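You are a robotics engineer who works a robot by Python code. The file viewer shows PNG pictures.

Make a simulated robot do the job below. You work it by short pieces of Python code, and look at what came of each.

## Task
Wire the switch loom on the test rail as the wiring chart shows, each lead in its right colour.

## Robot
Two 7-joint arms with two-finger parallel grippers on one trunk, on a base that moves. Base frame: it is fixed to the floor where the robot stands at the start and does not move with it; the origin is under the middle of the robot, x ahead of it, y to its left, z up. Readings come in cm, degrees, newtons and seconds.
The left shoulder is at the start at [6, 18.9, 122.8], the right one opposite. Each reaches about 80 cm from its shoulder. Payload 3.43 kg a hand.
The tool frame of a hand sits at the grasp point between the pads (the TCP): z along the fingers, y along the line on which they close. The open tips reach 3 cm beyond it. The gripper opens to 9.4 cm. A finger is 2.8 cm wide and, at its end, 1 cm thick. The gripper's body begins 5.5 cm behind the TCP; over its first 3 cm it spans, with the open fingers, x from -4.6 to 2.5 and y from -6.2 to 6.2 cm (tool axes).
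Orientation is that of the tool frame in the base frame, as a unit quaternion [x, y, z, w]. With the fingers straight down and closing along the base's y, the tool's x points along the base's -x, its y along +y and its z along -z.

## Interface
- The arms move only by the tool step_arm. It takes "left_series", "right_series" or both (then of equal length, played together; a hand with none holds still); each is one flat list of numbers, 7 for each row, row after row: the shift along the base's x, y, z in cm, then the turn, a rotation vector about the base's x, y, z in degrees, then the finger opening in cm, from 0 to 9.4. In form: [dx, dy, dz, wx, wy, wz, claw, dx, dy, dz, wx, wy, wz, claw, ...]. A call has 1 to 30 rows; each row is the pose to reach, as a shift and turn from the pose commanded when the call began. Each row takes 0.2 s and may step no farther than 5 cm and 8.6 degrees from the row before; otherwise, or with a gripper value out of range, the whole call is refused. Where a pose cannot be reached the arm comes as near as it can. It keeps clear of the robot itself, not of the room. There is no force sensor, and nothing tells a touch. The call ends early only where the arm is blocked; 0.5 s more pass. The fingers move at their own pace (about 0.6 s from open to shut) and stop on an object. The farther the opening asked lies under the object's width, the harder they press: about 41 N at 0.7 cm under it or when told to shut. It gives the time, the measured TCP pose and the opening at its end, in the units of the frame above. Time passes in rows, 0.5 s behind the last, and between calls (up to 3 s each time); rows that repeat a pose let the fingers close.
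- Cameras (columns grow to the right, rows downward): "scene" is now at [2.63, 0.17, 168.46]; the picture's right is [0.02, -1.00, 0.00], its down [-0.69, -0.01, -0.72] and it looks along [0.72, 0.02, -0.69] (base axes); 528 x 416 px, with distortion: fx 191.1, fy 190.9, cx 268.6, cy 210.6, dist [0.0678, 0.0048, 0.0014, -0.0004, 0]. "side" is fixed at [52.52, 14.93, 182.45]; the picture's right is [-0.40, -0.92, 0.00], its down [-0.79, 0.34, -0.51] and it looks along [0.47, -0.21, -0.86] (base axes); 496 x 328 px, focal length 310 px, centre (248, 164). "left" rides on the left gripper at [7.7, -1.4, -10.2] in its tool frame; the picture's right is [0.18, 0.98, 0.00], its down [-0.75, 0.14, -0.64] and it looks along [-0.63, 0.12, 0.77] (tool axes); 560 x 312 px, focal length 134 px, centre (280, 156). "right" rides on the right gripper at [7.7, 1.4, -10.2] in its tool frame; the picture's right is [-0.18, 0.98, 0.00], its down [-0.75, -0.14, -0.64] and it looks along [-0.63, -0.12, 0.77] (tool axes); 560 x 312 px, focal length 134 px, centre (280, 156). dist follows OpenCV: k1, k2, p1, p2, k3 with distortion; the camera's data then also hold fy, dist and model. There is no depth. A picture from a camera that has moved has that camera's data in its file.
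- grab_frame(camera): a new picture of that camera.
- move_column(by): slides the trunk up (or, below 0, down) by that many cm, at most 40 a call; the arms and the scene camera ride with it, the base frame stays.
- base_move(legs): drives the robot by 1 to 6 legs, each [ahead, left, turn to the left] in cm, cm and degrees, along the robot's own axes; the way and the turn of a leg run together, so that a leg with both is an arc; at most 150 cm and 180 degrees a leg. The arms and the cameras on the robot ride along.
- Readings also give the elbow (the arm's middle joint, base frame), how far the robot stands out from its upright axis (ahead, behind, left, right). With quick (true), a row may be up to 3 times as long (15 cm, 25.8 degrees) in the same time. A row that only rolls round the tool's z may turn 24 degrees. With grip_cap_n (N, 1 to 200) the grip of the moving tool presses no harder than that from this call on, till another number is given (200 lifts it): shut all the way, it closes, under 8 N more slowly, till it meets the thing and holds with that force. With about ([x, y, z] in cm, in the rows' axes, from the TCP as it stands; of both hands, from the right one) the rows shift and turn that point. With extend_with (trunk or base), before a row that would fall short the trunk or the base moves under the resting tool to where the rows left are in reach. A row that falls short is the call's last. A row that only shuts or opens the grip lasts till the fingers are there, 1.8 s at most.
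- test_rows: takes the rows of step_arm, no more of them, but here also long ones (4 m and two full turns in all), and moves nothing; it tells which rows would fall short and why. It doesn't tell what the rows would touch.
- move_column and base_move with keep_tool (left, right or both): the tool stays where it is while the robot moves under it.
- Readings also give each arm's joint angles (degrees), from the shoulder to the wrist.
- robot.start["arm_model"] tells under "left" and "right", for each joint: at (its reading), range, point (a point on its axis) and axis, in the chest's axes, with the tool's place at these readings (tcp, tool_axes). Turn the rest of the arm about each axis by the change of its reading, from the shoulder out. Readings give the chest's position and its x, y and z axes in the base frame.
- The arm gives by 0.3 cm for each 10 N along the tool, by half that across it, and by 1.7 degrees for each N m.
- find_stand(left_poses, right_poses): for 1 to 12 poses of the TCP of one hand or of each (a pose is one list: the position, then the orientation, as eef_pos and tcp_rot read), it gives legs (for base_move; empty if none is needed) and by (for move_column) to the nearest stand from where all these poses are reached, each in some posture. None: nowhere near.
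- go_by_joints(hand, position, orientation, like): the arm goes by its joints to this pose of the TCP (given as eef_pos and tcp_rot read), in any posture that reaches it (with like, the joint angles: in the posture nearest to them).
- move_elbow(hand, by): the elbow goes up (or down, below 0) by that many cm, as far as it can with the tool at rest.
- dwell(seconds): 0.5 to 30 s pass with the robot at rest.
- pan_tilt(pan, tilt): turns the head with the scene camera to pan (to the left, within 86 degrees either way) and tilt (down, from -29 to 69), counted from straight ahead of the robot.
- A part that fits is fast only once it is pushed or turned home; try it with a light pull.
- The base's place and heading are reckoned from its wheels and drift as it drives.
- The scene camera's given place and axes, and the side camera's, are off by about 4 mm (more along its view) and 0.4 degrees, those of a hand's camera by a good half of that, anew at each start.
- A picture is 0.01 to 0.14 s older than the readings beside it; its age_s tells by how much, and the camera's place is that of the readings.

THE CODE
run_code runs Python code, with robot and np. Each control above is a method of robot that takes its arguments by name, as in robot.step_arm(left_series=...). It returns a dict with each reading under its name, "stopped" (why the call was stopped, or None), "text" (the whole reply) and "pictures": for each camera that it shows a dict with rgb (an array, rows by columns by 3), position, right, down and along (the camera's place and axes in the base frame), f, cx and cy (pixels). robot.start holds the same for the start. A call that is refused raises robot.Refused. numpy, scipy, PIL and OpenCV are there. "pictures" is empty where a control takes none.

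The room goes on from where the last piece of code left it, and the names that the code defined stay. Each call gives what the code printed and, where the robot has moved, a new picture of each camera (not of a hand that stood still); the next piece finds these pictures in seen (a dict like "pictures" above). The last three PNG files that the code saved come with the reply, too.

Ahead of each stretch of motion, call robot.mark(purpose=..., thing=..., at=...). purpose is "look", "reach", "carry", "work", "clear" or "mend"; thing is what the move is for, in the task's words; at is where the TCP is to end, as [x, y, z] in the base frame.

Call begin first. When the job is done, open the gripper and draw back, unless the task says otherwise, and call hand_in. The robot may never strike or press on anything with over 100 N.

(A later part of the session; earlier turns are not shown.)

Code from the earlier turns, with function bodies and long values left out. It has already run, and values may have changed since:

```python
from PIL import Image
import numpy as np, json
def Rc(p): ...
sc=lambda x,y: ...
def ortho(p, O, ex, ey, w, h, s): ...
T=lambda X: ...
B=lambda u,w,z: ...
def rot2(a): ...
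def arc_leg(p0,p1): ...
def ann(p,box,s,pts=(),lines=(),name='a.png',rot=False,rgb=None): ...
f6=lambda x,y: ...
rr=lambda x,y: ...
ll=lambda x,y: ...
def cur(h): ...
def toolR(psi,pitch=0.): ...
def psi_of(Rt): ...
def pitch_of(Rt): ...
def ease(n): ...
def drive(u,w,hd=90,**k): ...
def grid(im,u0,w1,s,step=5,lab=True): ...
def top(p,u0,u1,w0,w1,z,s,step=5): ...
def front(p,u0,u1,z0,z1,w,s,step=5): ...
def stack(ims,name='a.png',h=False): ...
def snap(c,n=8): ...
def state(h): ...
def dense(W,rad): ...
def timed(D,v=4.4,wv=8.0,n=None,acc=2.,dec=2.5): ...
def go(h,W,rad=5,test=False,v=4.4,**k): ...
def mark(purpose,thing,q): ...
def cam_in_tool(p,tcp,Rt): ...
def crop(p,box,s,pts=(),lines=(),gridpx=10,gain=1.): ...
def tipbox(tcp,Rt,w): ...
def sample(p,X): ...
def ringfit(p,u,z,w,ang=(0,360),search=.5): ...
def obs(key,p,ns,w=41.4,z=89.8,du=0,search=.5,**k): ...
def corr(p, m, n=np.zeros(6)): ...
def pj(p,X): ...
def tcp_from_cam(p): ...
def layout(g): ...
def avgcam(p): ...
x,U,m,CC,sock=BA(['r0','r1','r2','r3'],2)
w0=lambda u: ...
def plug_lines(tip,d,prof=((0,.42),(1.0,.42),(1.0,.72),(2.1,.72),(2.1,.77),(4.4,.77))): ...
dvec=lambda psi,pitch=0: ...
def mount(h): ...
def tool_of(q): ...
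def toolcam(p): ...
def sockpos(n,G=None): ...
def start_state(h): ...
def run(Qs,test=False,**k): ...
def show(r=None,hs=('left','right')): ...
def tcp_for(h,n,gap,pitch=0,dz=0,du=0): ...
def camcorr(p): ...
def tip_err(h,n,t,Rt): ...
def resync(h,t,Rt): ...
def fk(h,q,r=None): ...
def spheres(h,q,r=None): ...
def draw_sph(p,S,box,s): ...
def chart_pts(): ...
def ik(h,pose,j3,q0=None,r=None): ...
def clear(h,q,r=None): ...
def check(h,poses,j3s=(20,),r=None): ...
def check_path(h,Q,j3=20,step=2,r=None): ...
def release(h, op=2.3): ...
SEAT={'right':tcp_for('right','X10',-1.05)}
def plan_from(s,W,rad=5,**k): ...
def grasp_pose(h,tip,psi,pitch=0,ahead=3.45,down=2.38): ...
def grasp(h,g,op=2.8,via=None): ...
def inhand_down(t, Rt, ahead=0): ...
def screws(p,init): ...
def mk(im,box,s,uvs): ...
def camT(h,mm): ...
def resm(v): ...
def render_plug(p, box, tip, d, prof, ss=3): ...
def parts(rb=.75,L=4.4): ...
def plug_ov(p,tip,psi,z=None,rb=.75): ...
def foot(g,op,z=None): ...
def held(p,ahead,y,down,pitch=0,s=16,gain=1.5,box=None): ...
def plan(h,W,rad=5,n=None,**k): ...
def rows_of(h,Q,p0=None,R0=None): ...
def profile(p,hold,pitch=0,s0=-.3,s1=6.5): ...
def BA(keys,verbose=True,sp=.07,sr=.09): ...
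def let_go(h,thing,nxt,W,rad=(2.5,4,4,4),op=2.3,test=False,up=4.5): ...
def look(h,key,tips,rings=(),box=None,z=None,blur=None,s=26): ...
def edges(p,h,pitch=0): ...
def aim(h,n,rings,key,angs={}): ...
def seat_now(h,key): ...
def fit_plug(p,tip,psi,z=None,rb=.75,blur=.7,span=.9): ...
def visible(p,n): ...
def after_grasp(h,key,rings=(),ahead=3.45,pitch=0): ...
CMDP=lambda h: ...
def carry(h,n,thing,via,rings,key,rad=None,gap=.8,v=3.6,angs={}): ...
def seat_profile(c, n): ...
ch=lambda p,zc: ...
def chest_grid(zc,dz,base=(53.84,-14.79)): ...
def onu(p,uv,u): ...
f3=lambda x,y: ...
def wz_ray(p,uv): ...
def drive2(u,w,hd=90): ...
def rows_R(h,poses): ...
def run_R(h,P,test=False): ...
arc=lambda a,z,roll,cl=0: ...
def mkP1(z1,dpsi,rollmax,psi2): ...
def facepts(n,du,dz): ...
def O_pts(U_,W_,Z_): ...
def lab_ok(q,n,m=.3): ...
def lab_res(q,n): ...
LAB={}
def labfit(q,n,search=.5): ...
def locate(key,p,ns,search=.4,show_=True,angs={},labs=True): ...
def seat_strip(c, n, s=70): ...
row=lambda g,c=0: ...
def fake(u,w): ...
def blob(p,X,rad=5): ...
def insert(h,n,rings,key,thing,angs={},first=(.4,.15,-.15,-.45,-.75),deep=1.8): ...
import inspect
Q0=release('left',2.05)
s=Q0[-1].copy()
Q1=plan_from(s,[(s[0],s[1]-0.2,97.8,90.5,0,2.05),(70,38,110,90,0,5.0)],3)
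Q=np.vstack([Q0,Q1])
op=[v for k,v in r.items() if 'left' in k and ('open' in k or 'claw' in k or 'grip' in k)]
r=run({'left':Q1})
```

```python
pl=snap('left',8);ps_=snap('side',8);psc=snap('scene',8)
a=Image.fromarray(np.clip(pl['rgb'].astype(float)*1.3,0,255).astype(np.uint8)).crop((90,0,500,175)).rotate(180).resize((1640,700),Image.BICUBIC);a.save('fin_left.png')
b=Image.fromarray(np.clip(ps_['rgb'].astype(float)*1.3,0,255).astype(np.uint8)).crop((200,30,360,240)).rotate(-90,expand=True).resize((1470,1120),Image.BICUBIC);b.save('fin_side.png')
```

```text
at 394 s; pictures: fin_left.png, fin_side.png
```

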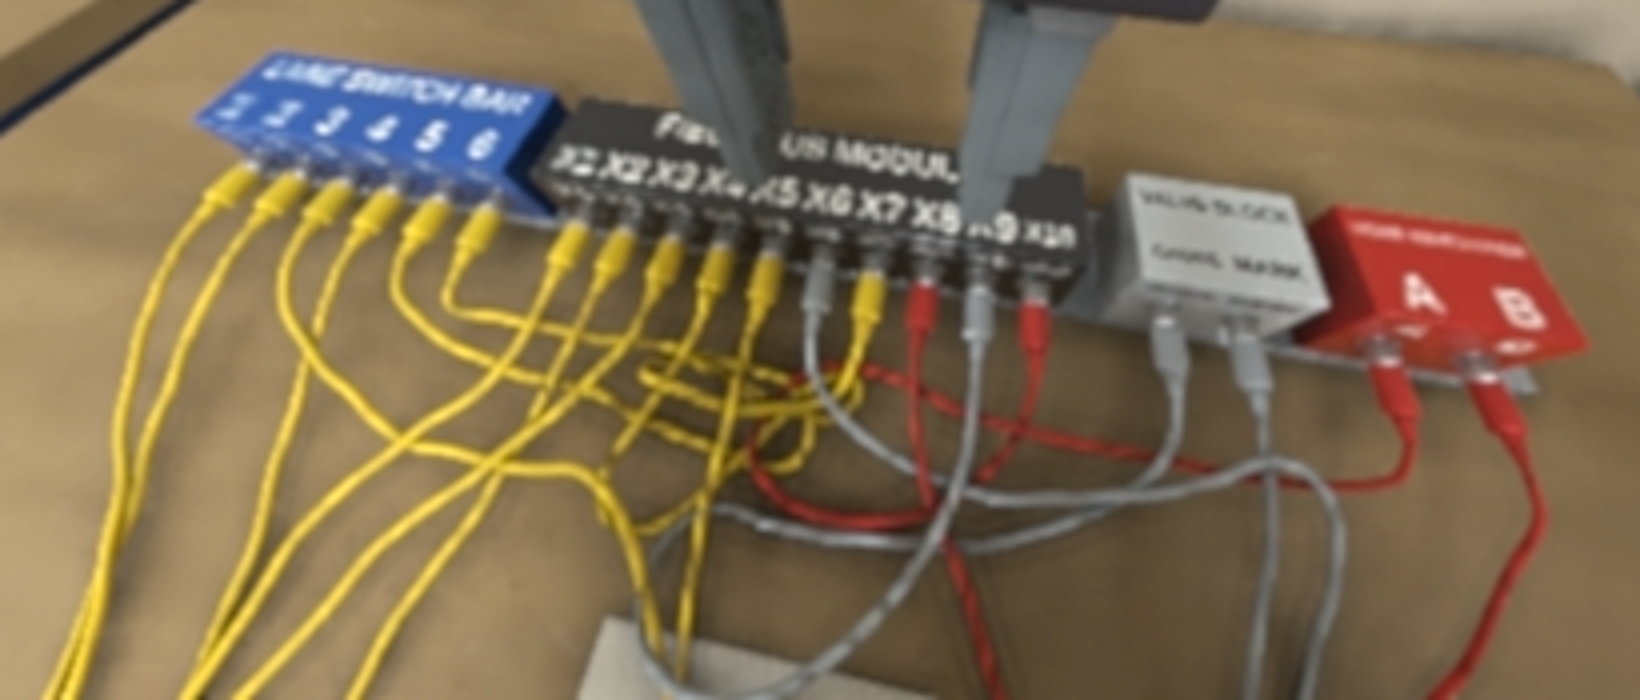

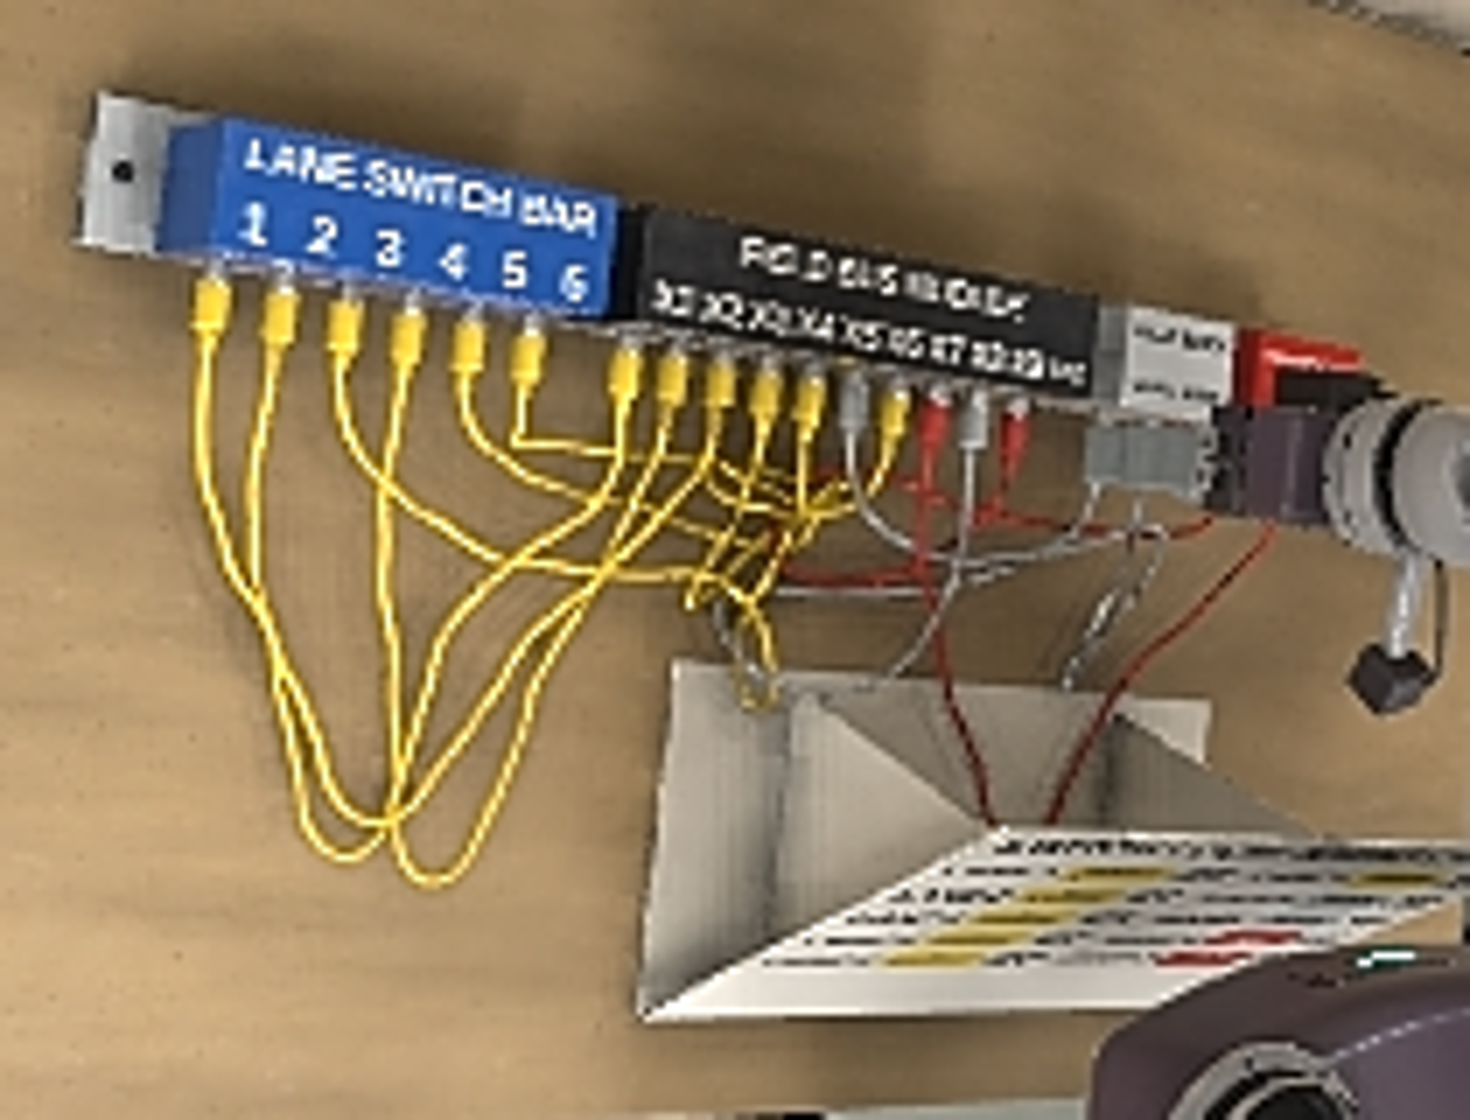

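```python
import glob,os
try:
    locate('l80',pl,[])
except Exception as e:
    print('loc',e);CC['l80']=camcorr(pl)
names=list(SOCK.keys()) if 'SOCK' in globals() else None
print(names, list(LAB))
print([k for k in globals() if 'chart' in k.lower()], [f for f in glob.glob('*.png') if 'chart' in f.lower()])
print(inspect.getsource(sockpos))
stack([top(CC['l80'],25,100,33,46,91.9,20), top(ps_,25,100,33,46,91.9,20)],'fin_top.png')
```

```text
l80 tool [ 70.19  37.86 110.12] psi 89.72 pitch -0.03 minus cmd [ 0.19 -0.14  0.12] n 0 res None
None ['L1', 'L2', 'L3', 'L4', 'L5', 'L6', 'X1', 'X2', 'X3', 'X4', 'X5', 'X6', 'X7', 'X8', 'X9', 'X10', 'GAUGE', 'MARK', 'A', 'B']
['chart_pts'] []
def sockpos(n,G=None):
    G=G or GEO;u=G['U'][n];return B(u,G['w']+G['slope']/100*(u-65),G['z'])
at 394 s; pictures: fin_top.png
```

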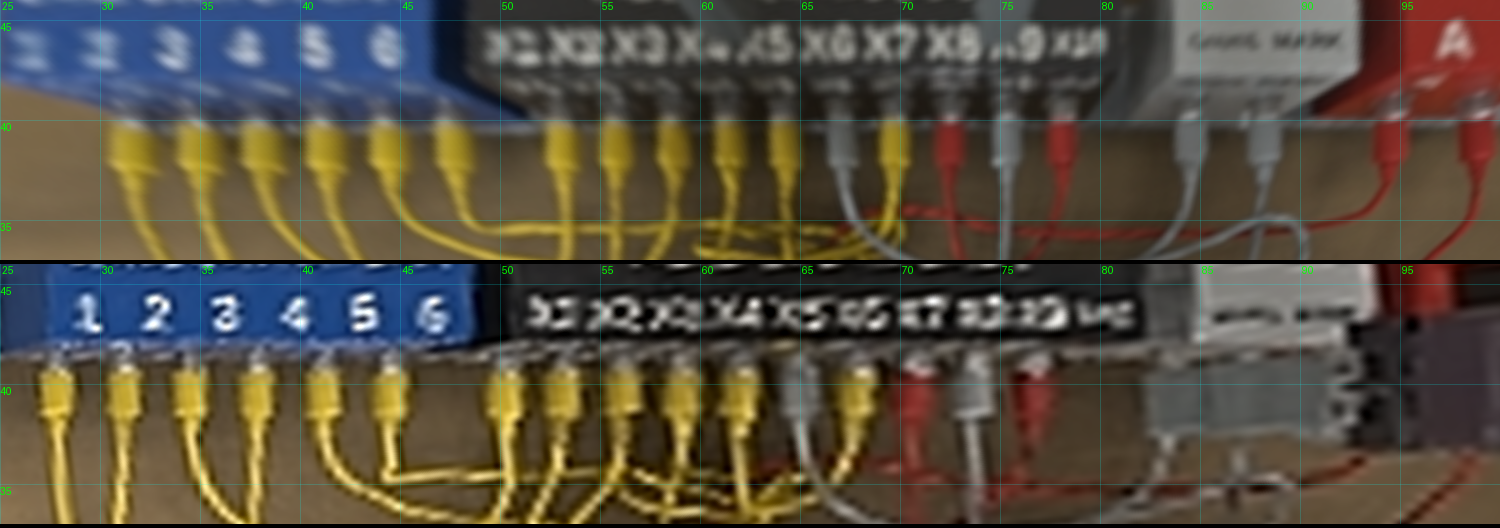

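Request:
hand_in()

```text
Handed in.
```

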